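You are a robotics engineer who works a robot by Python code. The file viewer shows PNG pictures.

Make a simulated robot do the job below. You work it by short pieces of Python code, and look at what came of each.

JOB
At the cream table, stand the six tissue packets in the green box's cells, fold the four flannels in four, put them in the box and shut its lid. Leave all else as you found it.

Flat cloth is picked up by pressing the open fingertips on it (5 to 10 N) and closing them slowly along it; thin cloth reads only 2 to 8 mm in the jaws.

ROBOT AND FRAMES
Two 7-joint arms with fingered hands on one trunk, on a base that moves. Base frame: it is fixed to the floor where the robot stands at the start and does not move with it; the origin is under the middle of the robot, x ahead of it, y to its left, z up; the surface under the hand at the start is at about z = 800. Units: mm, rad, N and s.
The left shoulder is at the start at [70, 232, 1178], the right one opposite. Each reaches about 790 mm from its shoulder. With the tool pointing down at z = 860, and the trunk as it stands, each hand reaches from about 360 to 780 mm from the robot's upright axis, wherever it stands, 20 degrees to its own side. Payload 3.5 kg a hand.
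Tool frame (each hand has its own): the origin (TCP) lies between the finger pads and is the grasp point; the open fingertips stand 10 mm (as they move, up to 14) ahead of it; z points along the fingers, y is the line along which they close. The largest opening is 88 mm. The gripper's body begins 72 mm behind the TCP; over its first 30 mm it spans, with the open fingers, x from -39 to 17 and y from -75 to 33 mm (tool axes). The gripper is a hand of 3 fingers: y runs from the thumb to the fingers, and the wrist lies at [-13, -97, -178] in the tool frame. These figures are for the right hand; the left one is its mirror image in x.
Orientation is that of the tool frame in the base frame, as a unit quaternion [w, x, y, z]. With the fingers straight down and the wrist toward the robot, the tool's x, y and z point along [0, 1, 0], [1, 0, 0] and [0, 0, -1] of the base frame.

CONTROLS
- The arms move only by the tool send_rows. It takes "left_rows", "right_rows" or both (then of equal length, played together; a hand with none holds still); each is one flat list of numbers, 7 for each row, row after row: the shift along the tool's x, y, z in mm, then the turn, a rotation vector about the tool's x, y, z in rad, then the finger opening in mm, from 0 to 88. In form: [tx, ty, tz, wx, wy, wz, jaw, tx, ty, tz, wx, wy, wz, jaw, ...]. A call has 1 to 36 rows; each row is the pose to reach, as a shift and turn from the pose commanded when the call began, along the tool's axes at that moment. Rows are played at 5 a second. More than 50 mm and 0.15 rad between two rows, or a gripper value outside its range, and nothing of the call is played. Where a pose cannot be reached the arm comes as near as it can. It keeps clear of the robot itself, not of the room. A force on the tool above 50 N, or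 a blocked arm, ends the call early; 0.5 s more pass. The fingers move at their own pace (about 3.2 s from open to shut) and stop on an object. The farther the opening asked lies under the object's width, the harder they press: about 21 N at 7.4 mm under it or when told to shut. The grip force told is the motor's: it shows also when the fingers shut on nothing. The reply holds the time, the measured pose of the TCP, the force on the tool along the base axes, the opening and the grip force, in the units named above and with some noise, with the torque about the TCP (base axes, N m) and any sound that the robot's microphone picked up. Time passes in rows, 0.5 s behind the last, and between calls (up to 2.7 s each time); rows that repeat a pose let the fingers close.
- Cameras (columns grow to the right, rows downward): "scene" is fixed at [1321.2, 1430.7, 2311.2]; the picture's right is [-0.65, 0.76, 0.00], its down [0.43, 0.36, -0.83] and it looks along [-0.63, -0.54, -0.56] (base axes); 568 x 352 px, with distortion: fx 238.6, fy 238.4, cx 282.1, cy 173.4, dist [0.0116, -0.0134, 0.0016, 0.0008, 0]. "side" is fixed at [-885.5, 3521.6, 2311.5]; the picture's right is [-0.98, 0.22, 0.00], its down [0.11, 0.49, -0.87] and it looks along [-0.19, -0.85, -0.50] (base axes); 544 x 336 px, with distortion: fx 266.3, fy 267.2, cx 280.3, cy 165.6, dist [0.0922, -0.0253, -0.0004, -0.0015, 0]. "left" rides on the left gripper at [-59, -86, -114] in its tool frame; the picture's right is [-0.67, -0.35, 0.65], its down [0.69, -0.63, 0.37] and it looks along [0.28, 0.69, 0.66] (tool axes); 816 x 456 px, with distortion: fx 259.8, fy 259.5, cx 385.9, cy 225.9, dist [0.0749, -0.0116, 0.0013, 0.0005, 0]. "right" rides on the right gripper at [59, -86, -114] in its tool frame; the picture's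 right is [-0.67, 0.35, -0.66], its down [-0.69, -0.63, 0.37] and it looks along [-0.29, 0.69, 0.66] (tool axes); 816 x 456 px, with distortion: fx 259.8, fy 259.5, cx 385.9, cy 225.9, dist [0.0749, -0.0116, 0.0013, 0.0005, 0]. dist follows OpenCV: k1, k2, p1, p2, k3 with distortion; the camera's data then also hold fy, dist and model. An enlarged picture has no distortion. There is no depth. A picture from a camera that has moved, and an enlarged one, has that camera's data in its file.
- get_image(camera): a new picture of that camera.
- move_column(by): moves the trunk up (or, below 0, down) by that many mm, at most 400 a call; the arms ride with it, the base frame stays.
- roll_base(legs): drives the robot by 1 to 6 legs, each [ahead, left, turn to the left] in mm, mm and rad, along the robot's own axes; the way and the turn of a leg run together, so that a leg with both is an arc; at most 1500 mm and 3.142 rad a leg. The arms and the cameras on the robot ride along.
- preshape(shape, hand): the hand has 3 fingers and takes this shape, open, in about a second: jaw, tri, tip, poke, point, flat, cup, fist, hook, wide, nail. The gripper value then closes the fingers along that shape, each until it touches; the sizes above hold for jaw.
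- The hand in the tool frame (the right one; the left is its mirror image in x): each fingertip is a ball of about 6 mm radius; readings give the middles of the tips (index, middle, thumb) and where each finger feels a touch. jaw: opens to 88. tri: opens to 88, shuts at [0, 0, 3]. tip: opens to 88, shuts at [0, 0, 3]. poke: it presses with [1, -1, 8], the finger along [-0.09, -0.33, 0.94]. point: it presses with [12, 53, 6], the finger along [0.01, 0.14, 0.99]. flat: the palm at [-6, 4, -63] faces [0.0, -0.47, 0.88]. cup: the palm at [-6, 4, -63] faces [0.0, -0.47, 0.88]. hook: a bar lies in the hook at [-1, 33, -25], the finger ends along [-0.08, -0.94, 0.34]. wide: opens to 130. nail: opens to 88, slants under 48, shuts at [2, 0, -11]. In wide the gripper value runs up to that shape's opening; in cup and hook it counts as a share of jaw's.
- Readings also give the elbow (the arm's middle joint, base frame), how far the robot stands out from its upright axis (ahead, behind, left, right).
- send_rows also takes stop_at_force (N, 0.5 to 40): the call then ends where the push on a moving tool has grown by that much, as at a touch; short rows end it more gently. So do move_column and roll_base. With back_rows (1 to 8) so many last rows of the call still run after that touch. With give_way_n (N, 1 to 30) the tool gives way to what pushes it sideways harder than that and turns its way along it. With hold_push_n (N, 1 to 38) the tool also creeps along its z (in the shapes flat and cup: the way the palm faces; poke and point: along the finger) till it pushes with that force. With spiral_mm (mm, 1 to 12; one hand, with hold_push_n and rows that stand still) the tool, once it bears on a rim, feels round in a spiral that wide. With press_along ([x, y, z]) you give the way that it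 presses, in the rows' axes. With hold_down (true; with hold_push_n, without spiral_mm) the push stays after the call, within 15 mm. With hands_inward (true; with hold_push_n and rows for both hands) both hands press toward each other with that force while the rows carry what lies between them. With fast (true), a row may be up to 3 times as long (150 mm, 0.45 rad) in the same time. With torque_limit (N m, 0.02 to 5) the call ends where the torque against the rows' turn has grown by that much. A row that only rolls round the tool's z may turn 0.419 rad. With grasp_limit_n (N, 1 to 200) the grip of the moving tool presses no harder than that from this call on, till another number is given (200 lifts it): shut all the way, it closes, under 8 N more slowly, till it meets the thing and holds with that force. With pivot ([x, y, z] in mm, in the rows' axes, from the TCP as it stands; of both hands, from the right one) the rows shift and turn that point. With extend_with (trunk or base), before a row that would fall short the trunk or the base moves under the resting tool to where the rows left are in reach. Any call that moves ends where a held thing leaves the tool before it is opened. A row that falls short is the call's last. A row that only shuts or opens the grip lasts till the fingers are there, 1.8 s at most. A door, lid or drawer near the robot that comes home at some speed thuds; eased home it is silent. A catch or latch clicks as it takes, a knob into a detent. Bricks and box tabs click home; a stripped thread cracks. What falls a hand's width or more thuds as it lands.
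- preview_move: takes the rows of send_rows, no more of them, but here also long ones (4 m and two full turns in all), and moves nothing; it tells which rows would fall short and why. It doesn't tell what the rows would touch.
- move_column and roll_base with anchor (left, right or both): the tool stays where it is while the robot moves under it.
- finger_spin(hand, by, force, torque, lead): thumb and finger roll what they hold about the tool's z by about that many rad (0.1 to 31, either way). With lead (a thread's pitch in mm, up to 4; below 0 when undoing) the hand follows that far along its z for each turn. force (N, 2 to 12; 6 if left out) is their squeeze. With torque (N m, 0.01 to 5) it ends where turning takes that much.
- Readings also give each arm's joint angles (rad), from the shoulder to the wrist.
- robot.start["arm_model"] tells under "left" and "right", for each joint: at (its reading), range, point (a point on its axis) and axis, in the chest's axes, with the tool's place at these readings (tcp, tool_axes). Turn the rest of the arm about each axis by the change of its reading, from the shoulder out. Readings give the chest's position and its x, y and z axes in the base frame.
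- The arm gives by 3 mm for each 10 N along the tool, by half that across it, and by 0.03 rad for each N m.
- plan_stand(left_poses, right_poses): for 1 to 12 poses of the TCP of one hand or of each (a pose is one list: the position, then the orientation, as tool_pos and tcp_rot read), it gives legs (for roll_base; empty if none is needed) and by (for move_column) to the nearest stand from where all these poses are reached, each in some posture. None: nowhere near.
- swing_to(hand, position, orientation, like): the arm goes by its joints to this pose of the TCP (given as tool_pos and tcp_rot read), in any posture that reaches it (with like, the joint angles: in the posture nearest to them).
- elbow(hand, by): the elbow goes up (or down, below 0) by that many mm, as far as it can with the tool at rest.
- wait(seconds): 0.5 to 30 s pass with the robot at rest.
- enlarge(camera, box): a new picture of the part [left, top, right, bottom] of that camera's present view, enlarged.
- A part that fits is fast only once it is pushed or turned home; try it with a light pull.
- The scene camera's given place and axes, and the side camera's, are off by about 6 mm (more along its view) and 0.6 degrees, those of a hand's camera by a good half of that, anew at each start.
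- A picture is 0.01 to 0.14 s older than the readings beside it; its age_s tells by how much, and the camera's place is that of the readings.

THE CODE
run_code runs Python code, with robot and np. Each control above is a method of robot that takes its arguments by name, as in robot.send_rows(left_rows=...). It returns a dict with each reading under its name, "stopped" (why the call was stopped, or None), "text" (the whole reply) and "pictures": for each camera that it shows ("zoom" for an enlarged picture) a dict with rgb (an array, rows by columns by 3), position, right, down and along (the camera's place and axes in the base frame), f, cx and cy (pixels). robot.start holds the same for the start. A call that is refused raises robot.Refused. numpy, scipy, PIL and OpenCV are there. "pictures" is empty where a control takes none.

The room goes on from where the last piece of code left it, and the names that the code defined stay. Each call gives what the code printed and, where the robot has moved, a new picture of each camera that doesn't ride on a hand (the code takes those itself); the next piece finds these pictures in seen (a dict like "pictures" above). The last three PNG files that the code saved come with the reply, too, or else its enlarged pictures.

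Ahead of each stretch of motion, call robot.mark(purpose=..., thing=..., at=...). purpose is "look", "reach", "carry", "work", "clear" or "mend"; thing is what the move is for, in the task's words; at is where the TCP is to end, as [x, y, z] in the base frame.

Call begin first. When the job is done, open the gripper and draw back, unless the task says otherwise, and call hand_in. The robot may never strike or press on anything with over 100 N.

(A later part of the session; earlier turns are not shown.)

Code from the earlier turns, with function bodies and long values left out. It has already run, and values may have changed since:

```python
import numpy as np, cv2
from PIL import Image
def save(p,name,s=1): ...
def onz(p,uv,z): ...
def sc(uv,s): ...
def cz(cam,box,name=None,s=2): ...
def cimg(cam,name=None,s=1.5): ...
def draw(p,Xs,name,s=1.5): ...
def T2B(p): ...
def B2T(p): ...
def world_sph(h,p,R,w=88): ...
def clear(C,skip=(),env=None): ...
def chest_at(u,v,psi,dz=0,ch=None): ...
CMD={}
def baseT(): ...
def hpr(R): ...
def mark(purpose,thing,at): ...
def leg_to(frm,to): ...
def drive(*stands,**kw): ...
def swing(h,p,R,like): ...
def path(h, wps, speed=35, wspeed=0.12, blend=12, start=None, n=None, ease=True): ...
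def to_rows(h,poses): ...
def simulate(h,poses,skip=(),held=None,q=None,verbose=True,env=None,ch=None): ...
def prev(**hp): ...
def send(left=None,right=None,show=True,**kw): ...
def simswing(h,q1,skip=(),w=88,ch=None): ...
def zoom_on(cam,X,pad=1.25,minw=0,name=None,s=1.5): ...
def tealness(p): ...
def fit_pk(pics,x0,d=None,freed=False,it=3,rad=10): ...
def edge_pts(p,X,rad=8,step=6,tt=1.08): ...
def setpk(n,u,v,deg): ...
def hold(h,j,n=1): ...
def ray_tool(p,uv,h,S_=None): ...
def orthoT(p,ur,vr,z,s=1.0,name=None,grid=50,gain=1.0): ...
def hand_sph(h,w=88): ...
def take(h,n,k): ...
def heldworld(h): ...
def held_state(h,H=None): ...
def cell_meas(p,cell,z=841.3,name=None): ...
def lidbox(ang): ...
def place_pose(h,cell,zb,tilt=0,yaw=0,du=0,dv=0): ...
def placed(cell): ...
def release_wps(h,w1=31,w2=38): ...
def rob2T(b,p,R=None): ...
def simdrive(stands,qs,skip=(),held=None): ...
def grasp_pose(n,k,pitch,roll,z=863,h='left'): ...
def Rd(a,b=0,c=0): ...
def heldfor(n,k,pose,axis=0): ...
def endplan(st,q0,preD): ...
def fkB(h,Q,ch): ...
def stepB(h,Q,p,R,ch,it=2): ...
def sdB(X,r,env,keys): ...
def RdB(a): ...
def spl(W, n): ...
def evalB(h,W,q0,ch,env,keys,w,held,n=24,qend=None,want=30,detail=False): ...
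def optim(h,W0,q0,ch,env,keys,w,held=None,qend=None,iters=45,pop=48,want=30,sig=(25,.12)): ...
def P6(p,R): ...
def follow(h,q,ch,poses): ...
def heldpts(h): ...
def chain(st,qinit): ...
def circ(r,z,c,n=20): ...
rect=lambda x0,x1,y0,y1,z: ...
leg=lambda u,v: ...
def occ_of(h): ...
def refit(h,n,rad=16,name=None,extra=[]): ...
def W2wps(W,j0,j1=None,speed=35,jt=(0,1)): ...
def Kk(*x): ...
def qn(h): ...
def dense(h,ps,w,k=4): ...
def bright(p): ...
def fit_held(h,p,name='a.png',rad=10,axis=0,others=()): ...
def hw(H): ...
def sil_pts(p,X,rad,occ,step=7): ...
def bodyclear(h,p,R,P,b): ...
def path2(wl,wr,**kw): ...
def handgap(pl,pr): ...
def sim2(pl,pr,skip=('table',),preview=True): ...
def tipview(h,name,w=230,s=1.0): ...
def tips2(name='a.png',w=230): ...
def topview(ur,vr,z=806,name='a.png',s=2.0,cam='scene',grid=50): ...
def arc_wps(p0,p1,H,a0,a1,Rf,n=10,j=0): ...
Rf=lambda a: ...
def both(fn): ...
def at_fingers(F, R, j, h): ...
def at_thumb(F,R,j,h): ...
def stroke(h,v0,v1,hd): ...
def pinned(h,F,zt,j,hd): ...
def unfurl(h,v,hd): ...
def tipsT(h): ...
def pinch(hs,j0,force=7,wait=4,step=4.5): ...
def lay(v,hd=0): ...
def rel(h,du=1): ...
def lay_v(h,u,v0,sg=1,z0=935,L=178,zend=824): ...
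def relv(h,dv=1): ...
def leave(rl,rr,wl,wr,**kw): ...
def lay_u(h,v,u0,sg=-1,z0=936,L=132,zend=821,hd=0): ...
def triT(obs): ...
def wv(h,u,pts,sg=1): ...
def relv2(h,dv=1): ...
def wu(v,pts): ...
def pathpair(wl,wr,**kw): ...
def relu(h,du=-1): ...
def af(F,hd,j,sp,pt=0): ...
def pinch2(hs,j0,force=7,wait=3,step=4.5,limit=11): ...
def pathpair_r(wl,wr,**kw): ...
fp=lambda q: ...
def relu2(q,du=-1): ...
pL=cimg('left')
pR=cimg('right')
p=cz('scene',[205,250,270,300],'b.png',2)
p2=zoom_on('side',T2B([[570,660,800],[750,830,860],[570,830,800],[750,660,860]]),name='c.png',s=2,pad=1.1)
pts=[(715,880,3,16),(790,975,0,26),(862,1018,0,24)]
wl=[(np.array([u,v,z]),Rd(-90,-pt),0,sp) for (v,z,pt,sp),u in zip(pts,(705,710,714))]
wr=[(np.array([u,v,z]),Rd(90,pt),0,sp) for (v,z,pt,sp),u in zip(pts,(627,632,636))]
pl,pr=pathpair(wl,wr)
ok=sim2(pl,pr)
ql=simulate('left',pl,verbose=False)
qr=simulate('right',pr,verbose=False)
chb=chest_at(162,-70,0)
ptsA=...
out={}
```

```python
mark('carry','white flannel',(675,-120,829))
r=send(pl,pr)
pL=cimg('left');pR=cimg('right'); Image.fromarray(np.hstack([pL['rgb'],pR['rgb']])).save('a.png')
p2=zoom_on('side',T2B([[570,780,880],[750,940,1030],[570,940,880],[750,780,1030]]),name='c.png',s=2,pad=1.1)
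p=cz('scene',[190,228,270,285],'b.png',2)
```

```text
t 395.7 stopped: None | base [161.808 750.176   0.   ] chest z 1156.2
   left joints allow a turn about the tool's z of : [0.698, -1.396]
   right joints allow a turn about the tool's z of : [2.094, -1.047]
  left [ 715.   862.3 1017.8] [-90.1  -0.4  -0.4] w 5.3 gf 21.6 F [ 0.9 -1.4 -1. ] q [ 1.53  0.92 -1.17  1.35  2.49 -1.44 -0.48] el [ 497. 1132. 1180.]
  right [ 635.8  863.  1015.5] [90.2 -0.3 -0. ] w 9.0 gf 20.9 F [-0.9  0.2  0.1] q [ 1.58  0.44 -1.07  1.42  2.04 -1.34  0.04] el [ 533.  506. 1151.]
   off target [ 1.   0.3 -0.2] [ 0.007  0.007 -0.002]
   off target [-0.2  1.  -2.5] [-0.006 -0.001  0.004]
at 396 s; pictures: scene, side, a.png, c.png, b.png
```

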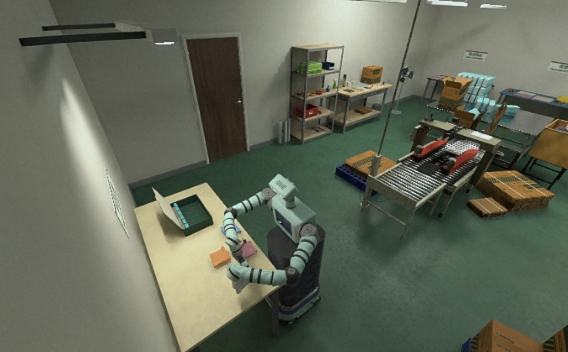

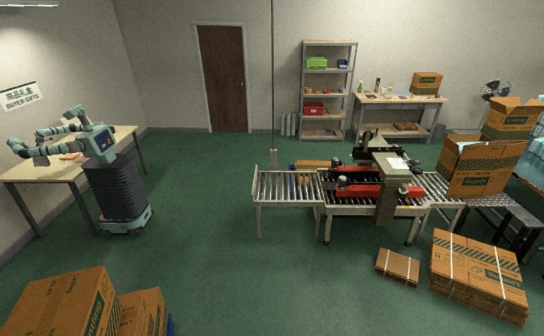

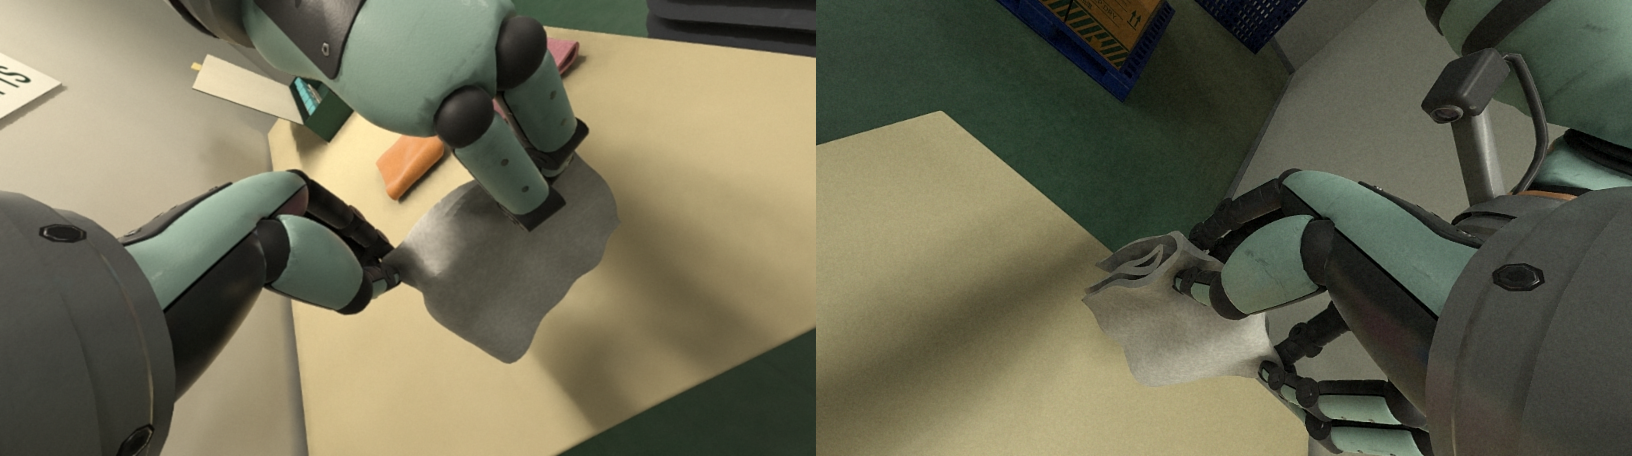

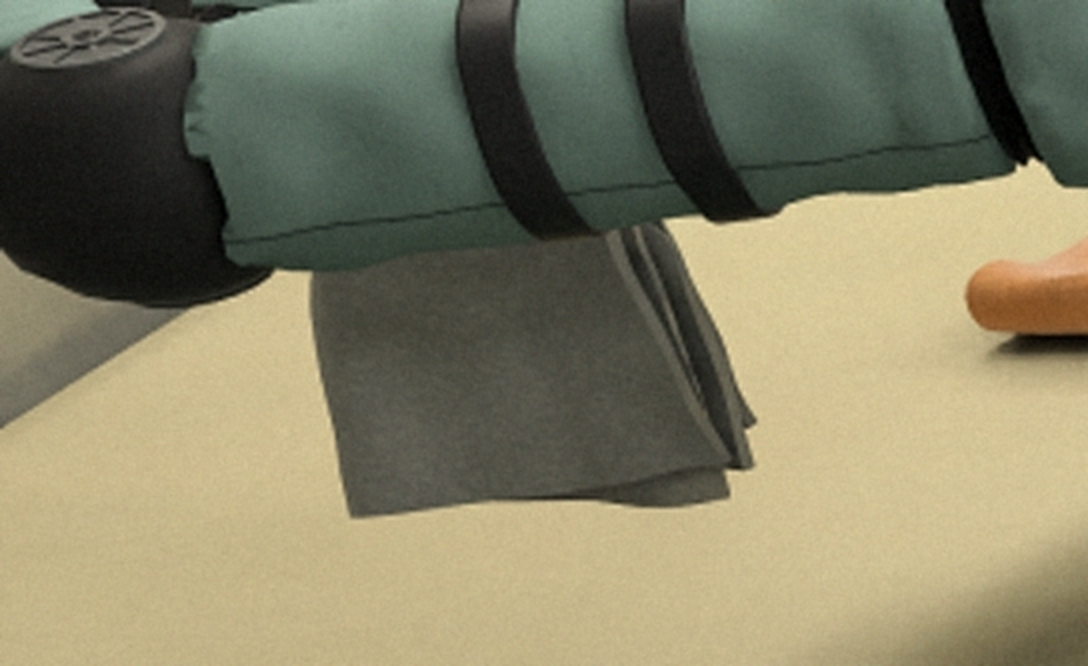

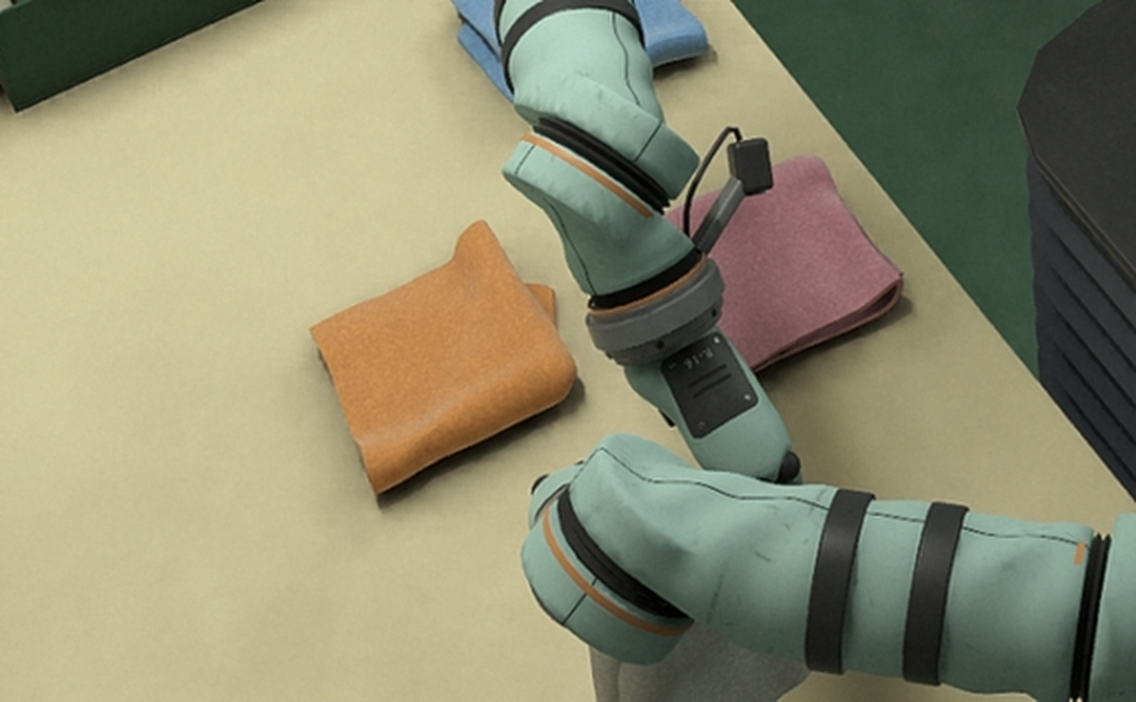

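```python
r=drive((158,-70,0))
for h in ('left','right'): CMD[h][2]=0
pL=cimg('left');pR=cimg('right'); Image.fromarray(np.hstack([pL['rgb'],pR['rgb']])).save('a.png')
p=cz('scene',[150,180,235,240],'b.png',2)
p3=cz('side',[50,135,110,175],'c.png',2)
```

```text
t 401.1 stopped: None | base [157.537 -89.851  -0.007] chest z 1156.2
  left [ 708.6   16.8 1017.6] [-90.4  -0.2  -0.3] w 5.3 gf 20.9 F [ 1.3 -0.2 -0.6] q [ 1.53  0.92 -1.16  1.36  2.48 -1.43 -0.48] el [ 491.  288. 1179.]
  right [ 629.2   17.9 1015.5] [90.  -0.3 -0. ] w 9.0 gf 21.1 F [-2.2 -0.1  0.2] q [ 1.58  0.44 -1.07  1.42  2.04 -1.34  0.04] el [ 525. -339. 1151.]
at 402 s; pictures: scene, side, a.png, b.png, c.png
```

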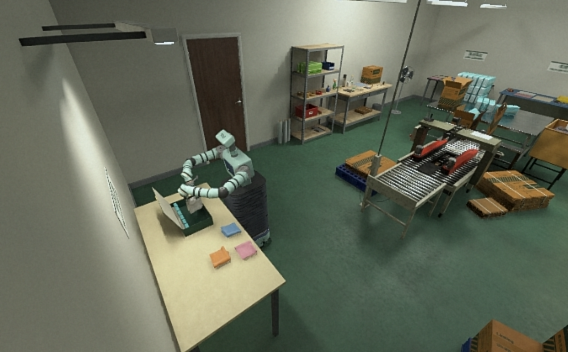

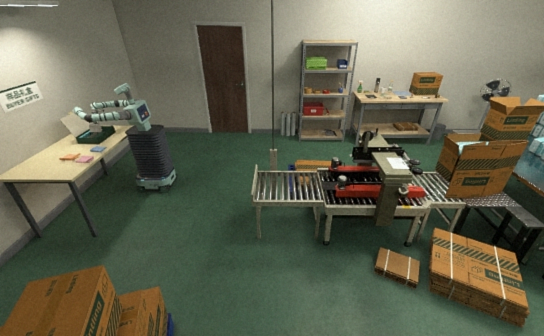

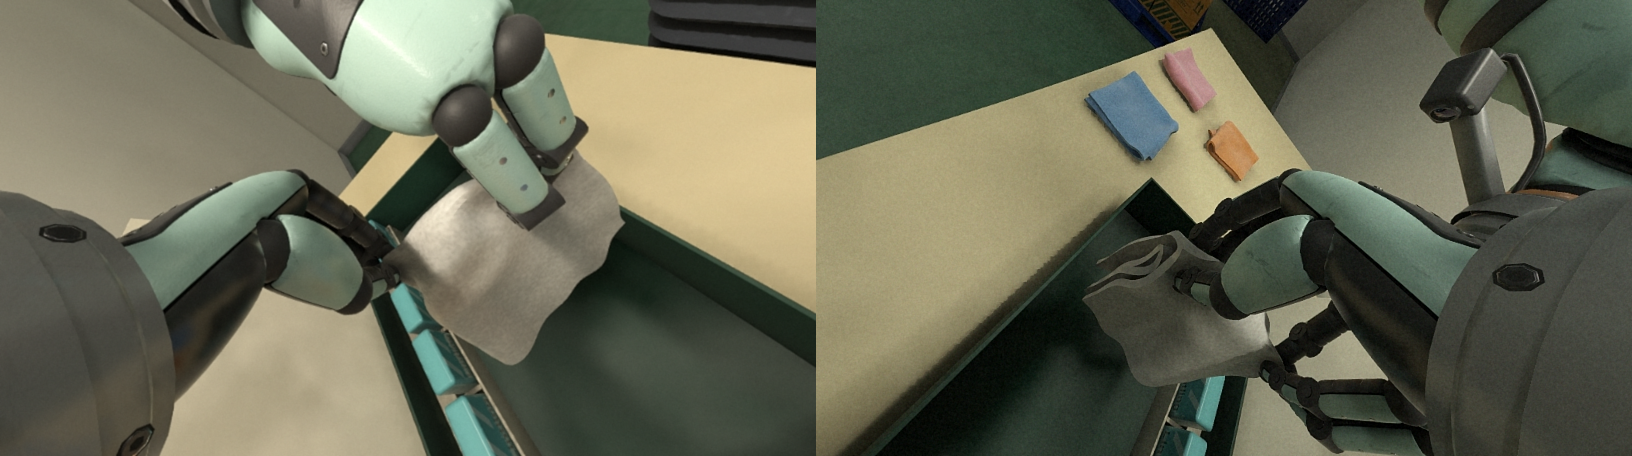

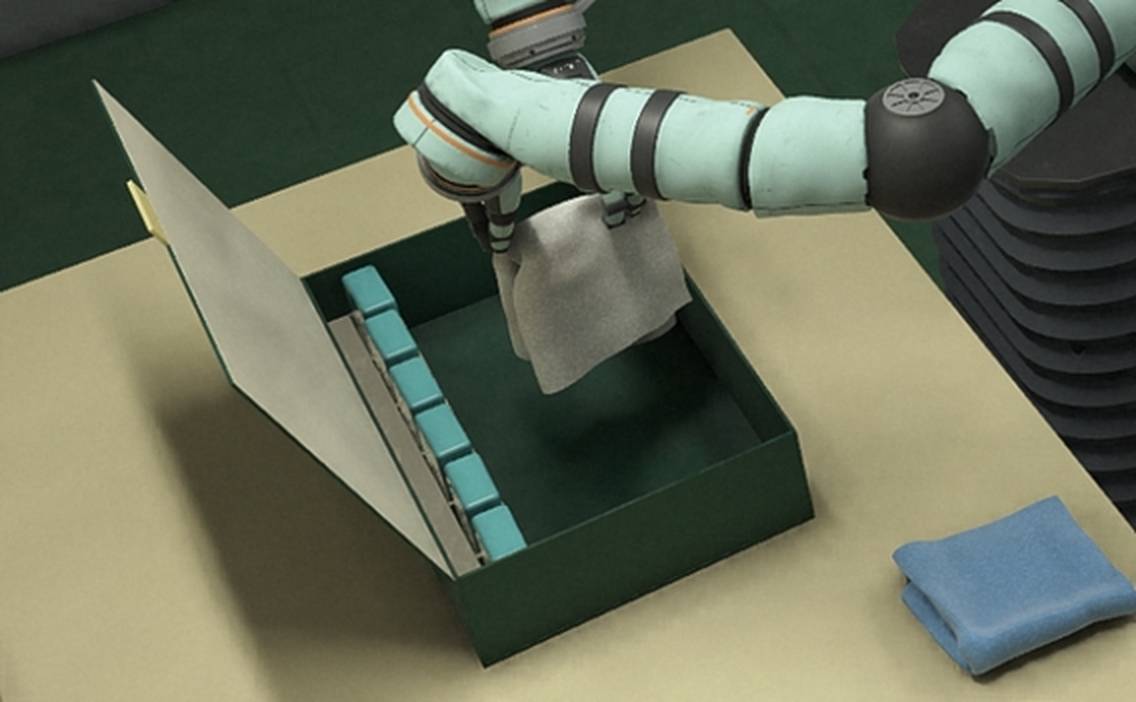

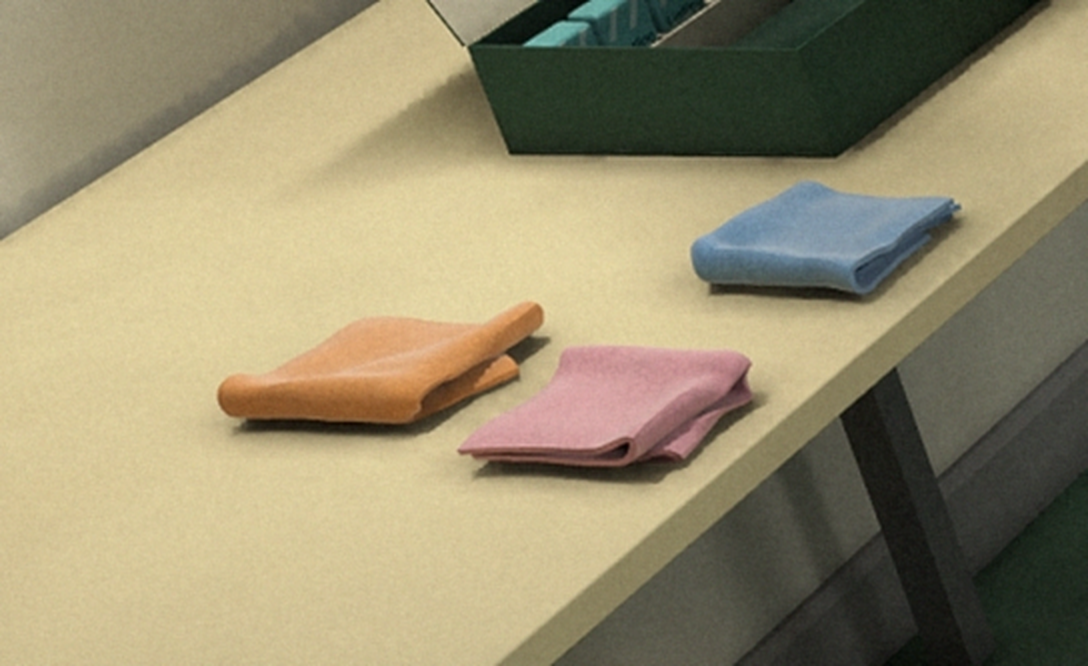

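```python
zr=cz('right',[250,35,480,195],'a.png',1.8)
zs=cz('side',[57,143,109,168],'b.png',2.4)
B=T2B([[577,-200,889],[577,178,889],[819,178,889],[819,-200,889]])
draw(p,[B],'c.png',1.6)
```

```text
at 402 s; pictures: a.png, b.png, c.png
```

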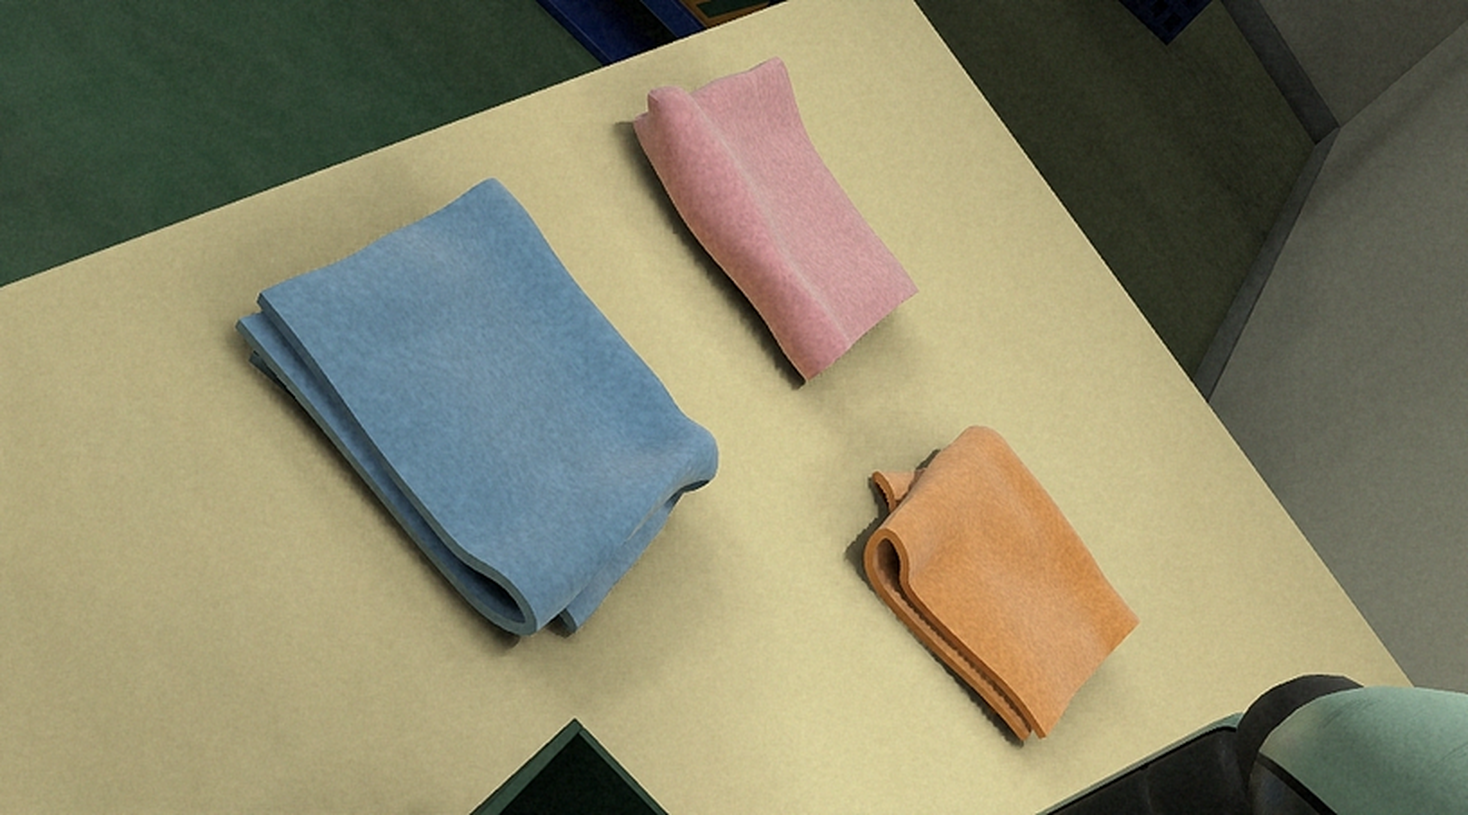

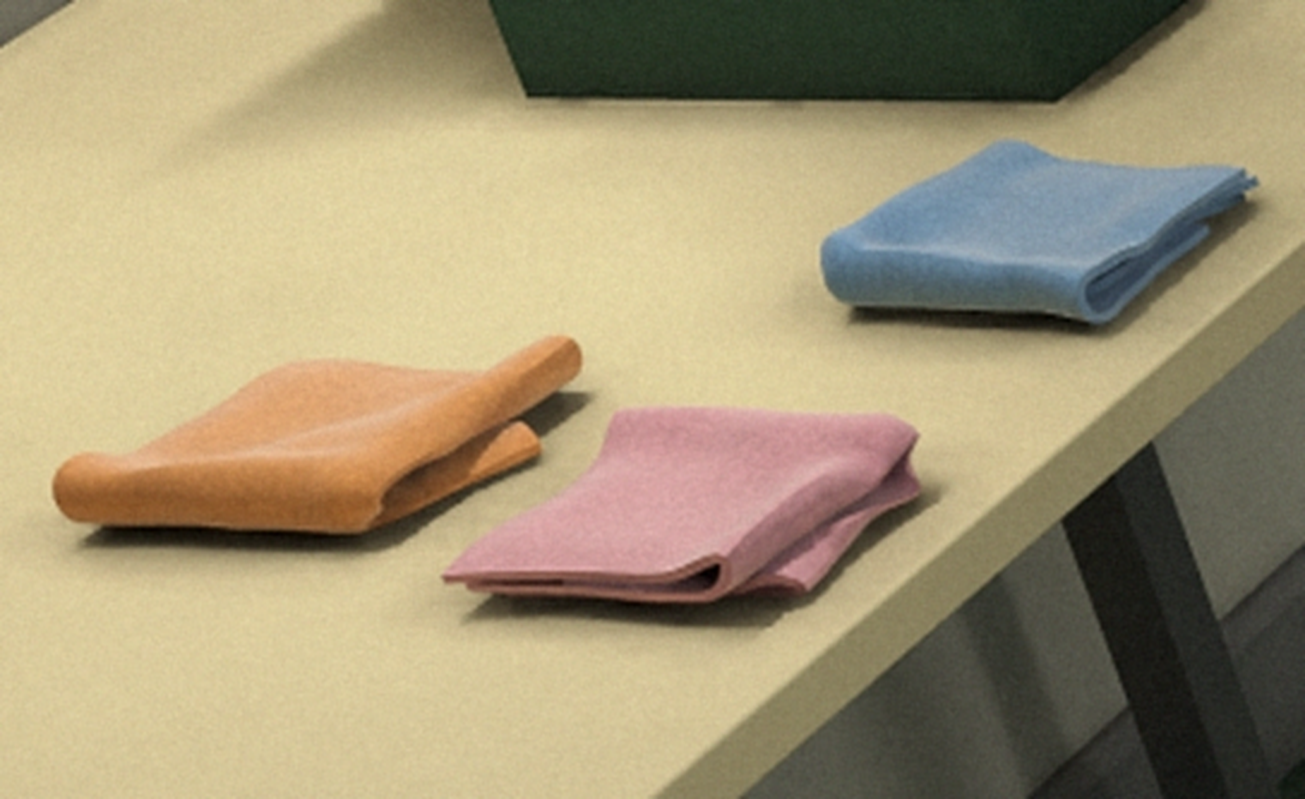

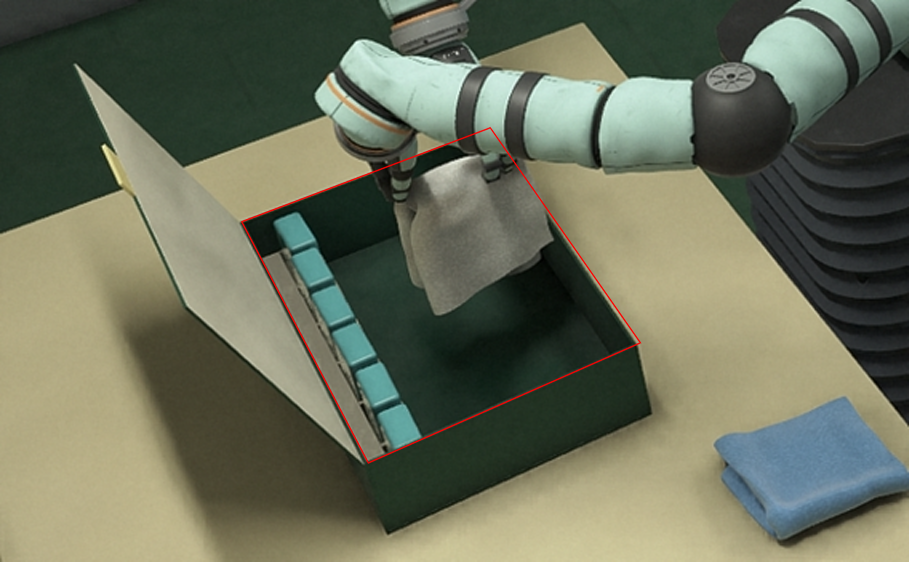

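```python
ptsA=[(50,962,22,20),(44,918,40,13),(8,902,40,12),(-32,888,36,12),(-68,874,27,12),(-96,856,17,12),(-112,840,10,11),(-120,830,6,8)]
pl,pr=path2(wv('left',714,ptsA,-1),wv('right',636,ptsA,-1))
ok=sim2(pl,pr)
for h,pp in (('left',pl),('right',pr)):
    e=pp[-1]; pq=pp+[(e[0]+[0,-2,2],e[1],46),(e[0]+[0,-2,30],e[1],46),(e[0]+[0,-2,60],e[1],46)]
    print([clear(world_sph(h,a_[0],a_[1],a_[2]),('table',))[:2] for a_ in pq[:-3:2]+pq[-3:]])
    print([round(float((world_sph(h,a_[0],a_[1],a_[2])[3:,2]-world_sph(h,a_[0],a_[1],a_[2])[3:,3]).min()-a_[0][2])) for a_ in pp[::2]])
```

```text
sim left: n=25 hand (27.3, 'p5', 16, 24) arm (107.0, 'lid', 10, 24) held (1000000000.0,) ikerr 0.0 margin 0.4 q [ 1.39  0.35 -1.28  0.91  2.11 -1.17 -0.58] el [ 518.  145. 1079.]
sim right: n=25 hand (15.4, 'br', 18, 24) arm (41.2, 'br', 10, 10) held (1000000000.0,) ikerr 0.0 margin 0.69 q [ 1.    0.64 -0.95  1.51  1.89 -1.16 -0.49] el [ 457. -449. 1013.]
hand gap 22
['every row is in reach']
[(126.8, 'lid'), (94.4, 'p3'), (66.0, 'p3'), (46.3, 'p3'), (39.7, 'p3'), (37.3, 'p3'), (36.8, 'p4'), (35.2, 'p5'), (35.2, 'p5'), (33.8, 'p5'), (32.4, 'ins'), (31.3, 'ins'), (27.3, 'p5'), (20.1, 'br'), (20.1, 'br'), (26.3, 'br')]
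[-6, -11, -14, -17, -18, -18, -17, -16, -15, -13, -11, -9, -7]
[(117.9, 'bf'), (92.4, 'bf'), (71.7, 'bf'), (48.1, 'bf'), (29.4, 'bf'), (20.9, 'bf'), (18.6, 'bf'), (18.4, 'bf'), (23.3, 'br'), (28.5, 'br'), (25.9, 'br'), (19.9, 'br'), (15.4, 'br'), (17.1, 'br'), (24.4, 'br'), (32.5, 'br')]
[-4, 0, -3, -8, -9, -9, -8, -6, -4, 0, 0, -2, -3]
at 402 s; pictures: scene, side
```

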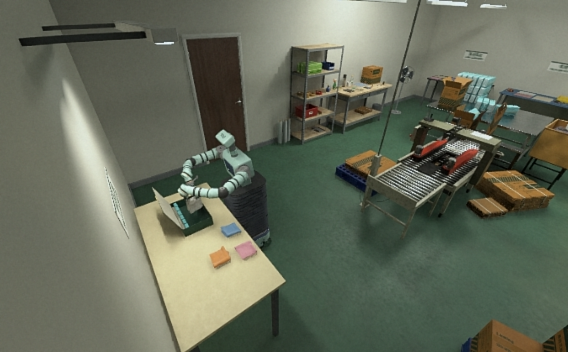

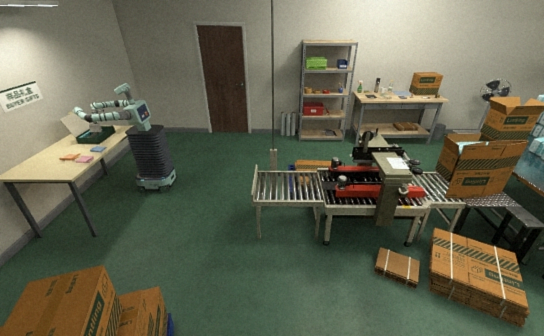

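```python
pl,pr=path2(wv('left',716,ptsA,-1),wv('right',638,ptsA,-1))
mark('carry','white flannel',(677,-120,830))
r=send(pl,pr)
pL=cimg('left');pR=cimg('right'); Image.fromarray(np.hstack([pL['rgb'],pR['rgb']])).save('a.png')
p=cz('scene',[165,188,220,228],'b.png',2)
```

```text
t 408.4 stopped: None | base [157.537 -89.851  -0.007] chest z 1156.4
   left joints allow a turn about the tool's z of : [0.349, -1.396]
   right joints allow a turn about the tool's z of : [2.618, -1.222]
  left [ 716.3 -119.7  829.7] [-90.   -6.1   0.1] w 1.1 gf 20.9 F [ 1.8 -0.4  0.5] q [ 1.39  0.36 -1.26  0.92  2.09 -1.18 -0.57] el [ 516.  146. 1079.]
  right [ 637.3 -120.6  830.8] [90.   6.1  0.1] w 8.3 gf 21.0 F [-0.   1.8  1.5] q [ 1.    0.65 -0.95  1.52  1.89 -1.16 -0.48] el [ 455. -449. 1014.]
   off target [ 0.3  0.3 -0.3] [ 0.002 -0.002 -0.001]
   off target [-0.7 -0.6  0.8] [ 0.002  0.002 -0.   ]
at 408 s; pictures: scene, side, a.png, b.png
```

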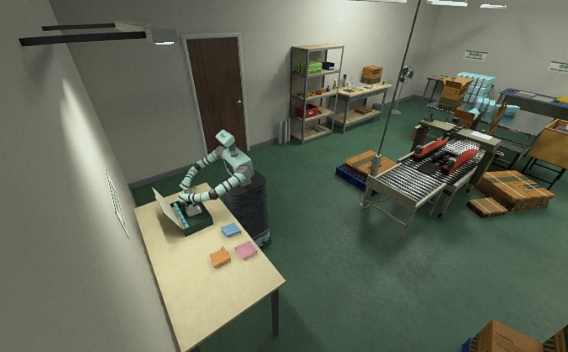

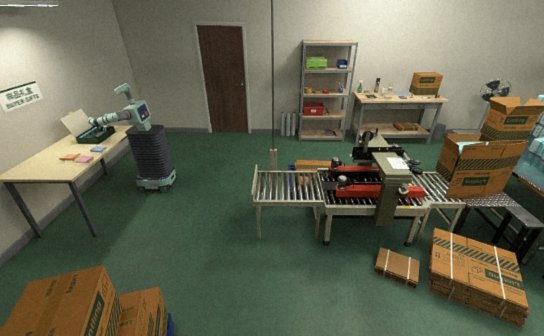

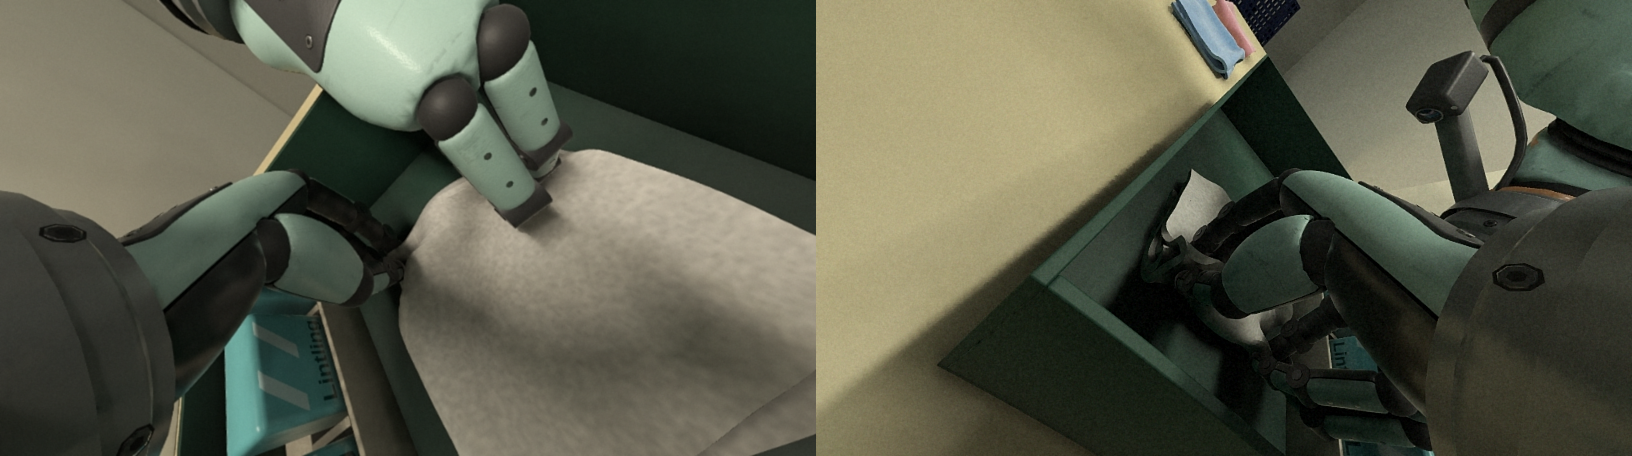

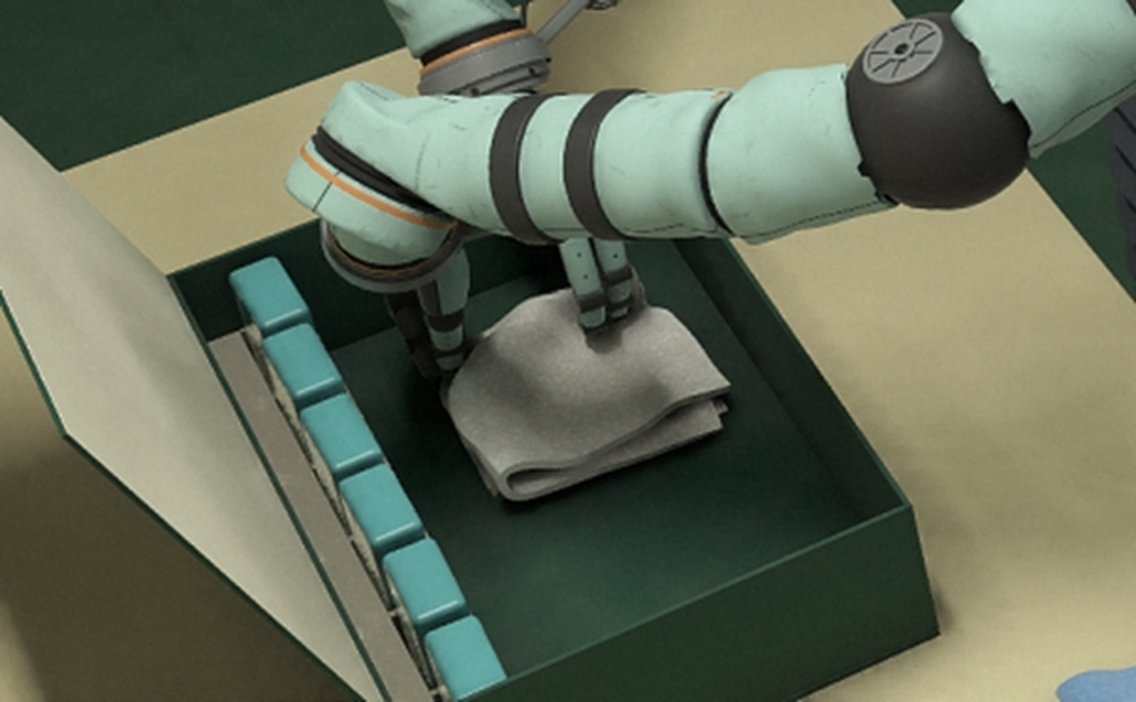

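```python
def relbox(h,dv,up=(14,30,50,70),j=46):
    p_,R,_=CMD[h]; R0=Rd(hpr(R)[0],0)
    out=[(p_+[0,dv*.5,.5],R,18),(p_+[0,dv*1,1],R,28),(p_+[0,dv*1.5,2],R,38),(p_+[0,dv*2,4],R,j),(p_+[0,dv*2,7],R,j)]
    return out+[(p_+[0,dv*2,z],R,j) for z in up]
pl,pr=relbox('left',-1,(14,28,42)),relbox('right',-1,(14,28,42))
ok=sim2(pl,pr)
if ok:
    mark('clear','white flannel',(677,-122,872))
    send(pl,pr)
pL=bright(cimg('left'));pR=bright(cimg('right')); Image.fromarray(np.hstack([pL['rgb'],pR['rgb']])).save('a.png')
p=cz('scene',[165,188,220,228],'b.png',2)
```

```text
sim left: n=8 hand (20.1, 'br', 5, 3) arm (105.5, 'lid', 10, 0) held (1000000000.0,) ikerr 0.0 margin 0.73 q [ 1.45  0.4  -1.25  0.97  2.13 -1.24 -0.5 ] el [ 523.  152. 1101.]
sim right: n=8 hand (15.8, 'br', 18, 0) arm (79.6, 'br', 10, 0) held (1000000000.0,) ikerr 0.0 margin 0.92 q [ 1.06  0.69 -0.94  1.57  1.94 -1.21 -0.4 ] el [ 465. -456. 1034.]
hand gap 22
['every row is in reach']
t 412.4 stopped: None | base [157.537 -89.851  -0.007] chest z 1156.3
   left joints allow a turn about the tool's z of : [0.349, -1.396]
   right joints allow a turn about the tool's z of : [2.269, -1.222]
  left [ 715.6 -121.6  872.4] [-90.   -6.1   0.1] w 43.5 gf 0.0 F [ 1.2 -1.3 -0.9] q [ 1.46  0.42 -1.27  1.01  2.13 -1.22 -0.48] el [ 522.  156. 1105.]
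  right [ 637.3 -121.8  871.8] [90.   6.1  0.1] w 45.4 gf 0.1 F [-0.9 -0.2  0.4] q [ 1.06  0.7  -0.94  1.59  1.94 -1.21 -0.39] el [ 463. -458. 1035.]
   off target [-0.4  0.4  0.4] [ 0.002 -0.002 -0.001]
   off target [-0.7  0.2 -0.2] [ 0.002  0.002 -0.   ]
at 412 s; pictures: scene, side, a.png, b.png
```

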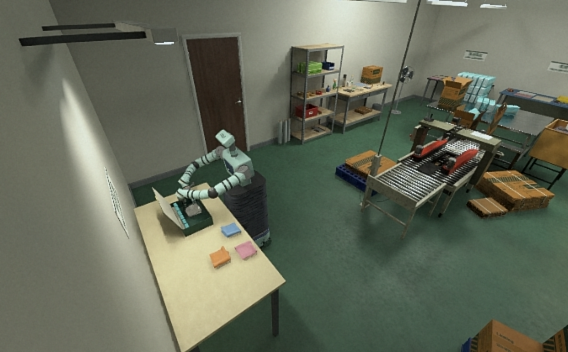

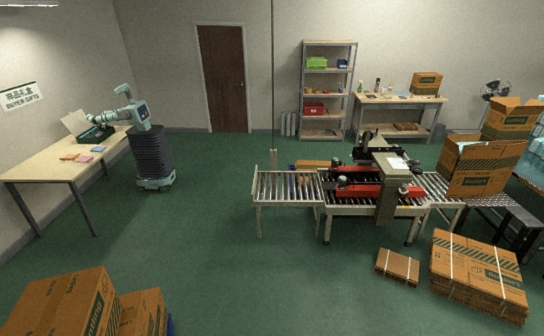

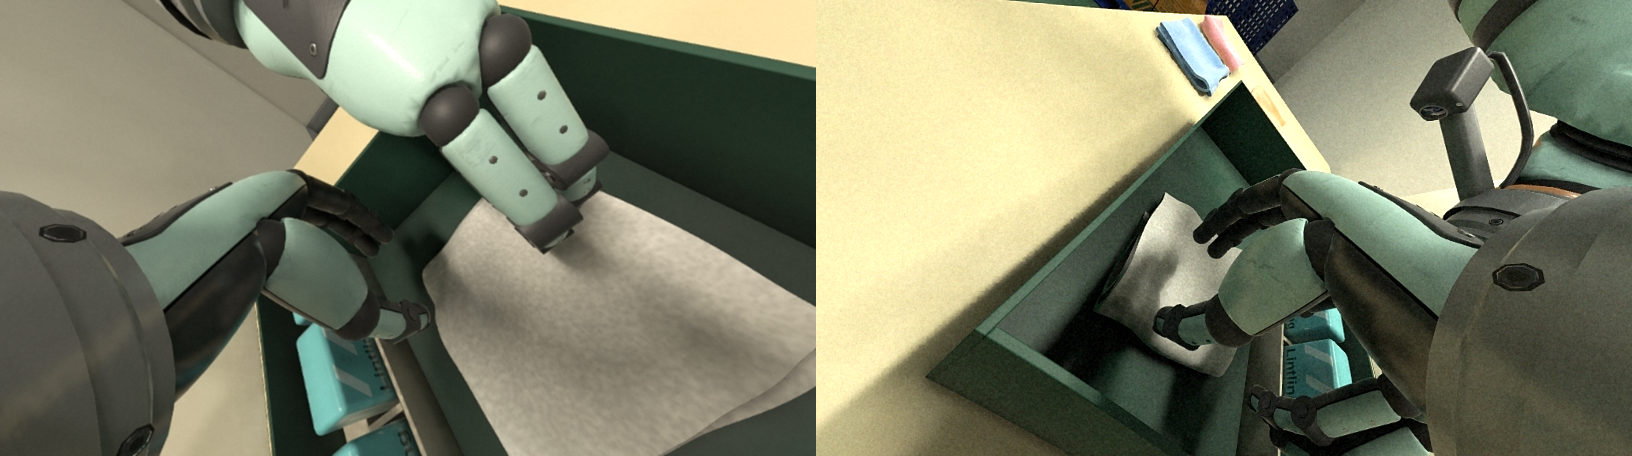

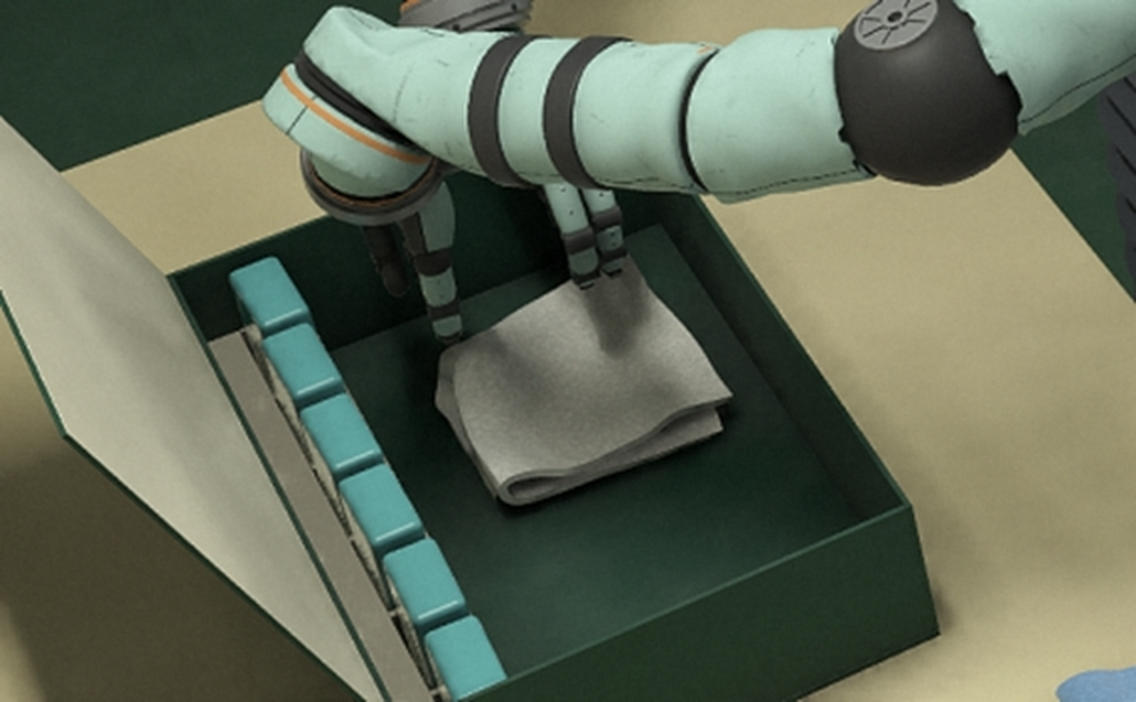

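```python
orthoT(p,(570,780),(-200,40),820,3,'a.png',grid=25,gain=1.4)
z2=bright(cz('right',[260,170,440,380],None)); save(z2,'b.png',1.6)
po=topview((590,770),(430,620),z=820,name='c.png',s=3.5,grid=25)
print('orange top tube',triT([(zr,sc((885,545),1.8)),(zs,sc((565,352),2.4))]))
print('orange bot tube',triT([(zr,sc((877,473),1.8)),(zs,sc((540,450),2.4))]))
print('orange top far corner', B2T(onz(zr,sc((1046,735),1.8),818)[0]).round(1), 'l3',B2T(onz(zr,sc((1028,738),1.8),809)[0]).round(1))
```

```text
orange top tube (array([624.4, 458.7, 820. ]), array([0., 0.]))
orange bot tube (array([603.1, 518.4, 805.5]), array([0.2, 0.2]))
orange top far corner [735.1 463.  818. ] l3 [732.3 464.5 809. ]
at 412 s; pictures: a.png, b.png, c.png
```

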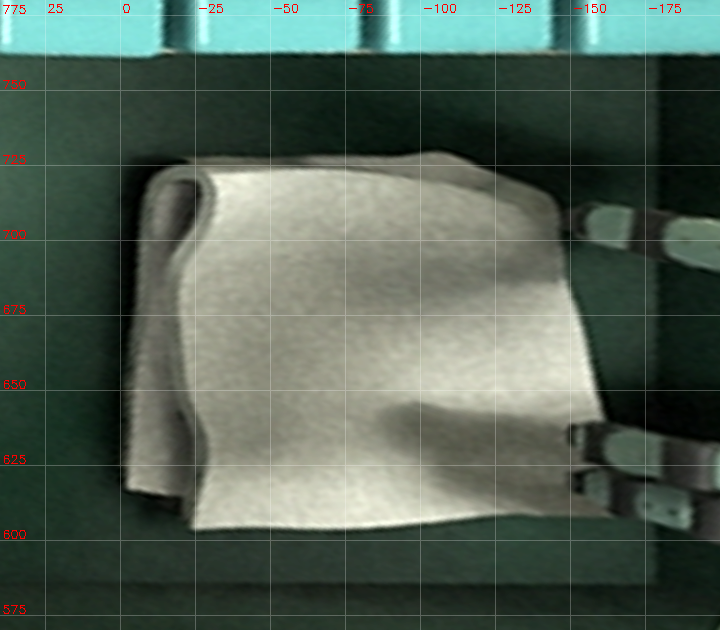

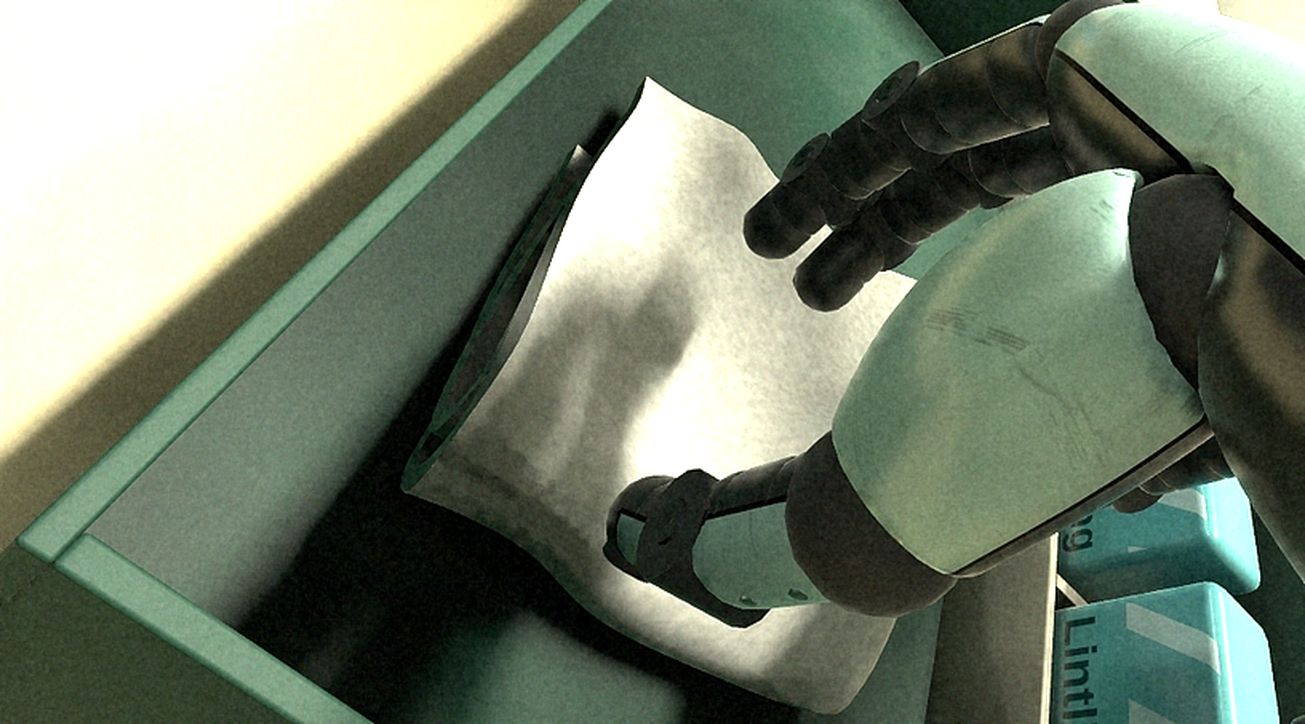

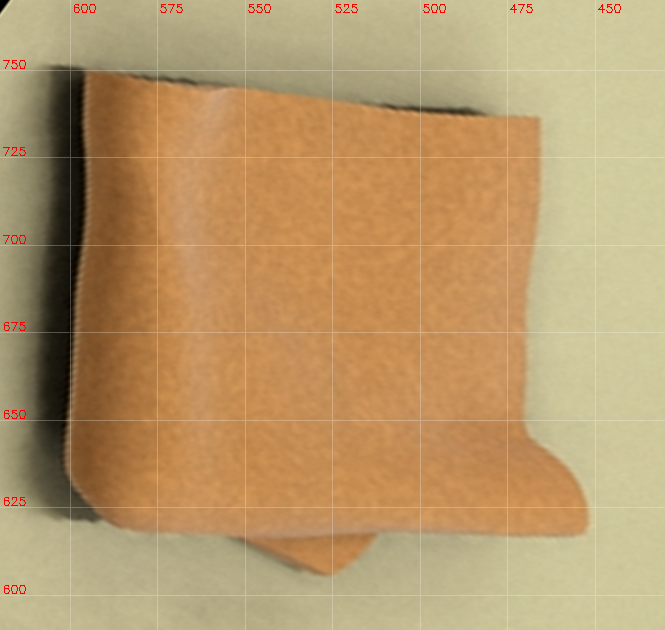

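```python
pl,pr=path2([((715,-115,905),Rd(-90,-3),42,18),((713,-70,922),Rd(-90,0),38,22)],[((636,-115,905),Rd(90,3),42,18),((633,-70,922),Rd(90,0),40,22)])
ok=sim2(pl,pr)
if ok:
    mark('reach','orange flannel',(672,563,825))
    r=send(pl,pr,show=False)
    simdrive([(158,540,0)],{h:qn(h) for h in('left','right')})
    if not r['stopped']: r=drive((158,535,0))
pL=cimg('left');pR=cimg('right'); Image.fromarray(np.hstack([pL['rgb'],pR['rgb']])).save('a.png')
p=cz('scene',[165,188,220,228],'b.png',2)
```

```text
sim left: n=6 hand (23.1, 'br', 5, 0) arm (120.6, 'lid', 10, 0) held (1000000000.0,) ikerr 0.0 margin 0.63 q [ 1.42  0.63 -1.18  1.21  2.24 -1.25 -0.51] el [ 516.  222. 1118.]
sim right: n=6 hand (31.3, 'br', 13, 0) arm (122.6, 'br', 10, 0) held (1000000000.0,) ikerr 0.0 margin 0.9 q [ 1.27  0.6  -1.02  1.57  1.92 -1.29 -0.13] el [ 501. -414. 1077.]
hand gap 22
['every row is in reach']
left (26.2, 'bl', 0, [158.3, 183.1, -0.0])
right (25.6, 'bl', 0, [158.2, 120.1, -0.0])
body (36.5, 'table', 3, [158.1, 99.1, -0.0])
t 417.9 stopped: None | base [156.921 549.562   0.002] chest z 1156.3
  left [713.9 570.8 921.9] [-89.8  -0.1  -0. ] w 38.2 gf 0.1 F [1.2 2.2 0.3] q [ 1.41  0.65 -1.16  1.24  2.22 -1.25 -0.49] el [ 513.  866. 1117.]
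  right [634.5 570.2 921.8] [90.1  0.3  0.2] w 40.6 gf 0.0 F [0.1 0.6 0.5] q [ 1.28  0.61 -1.02  1.58  1.92 -1.29 -0.12] el [ 501.  226. 1078.]
at 418 s; pictures: scene, side, a.png, b.png
```

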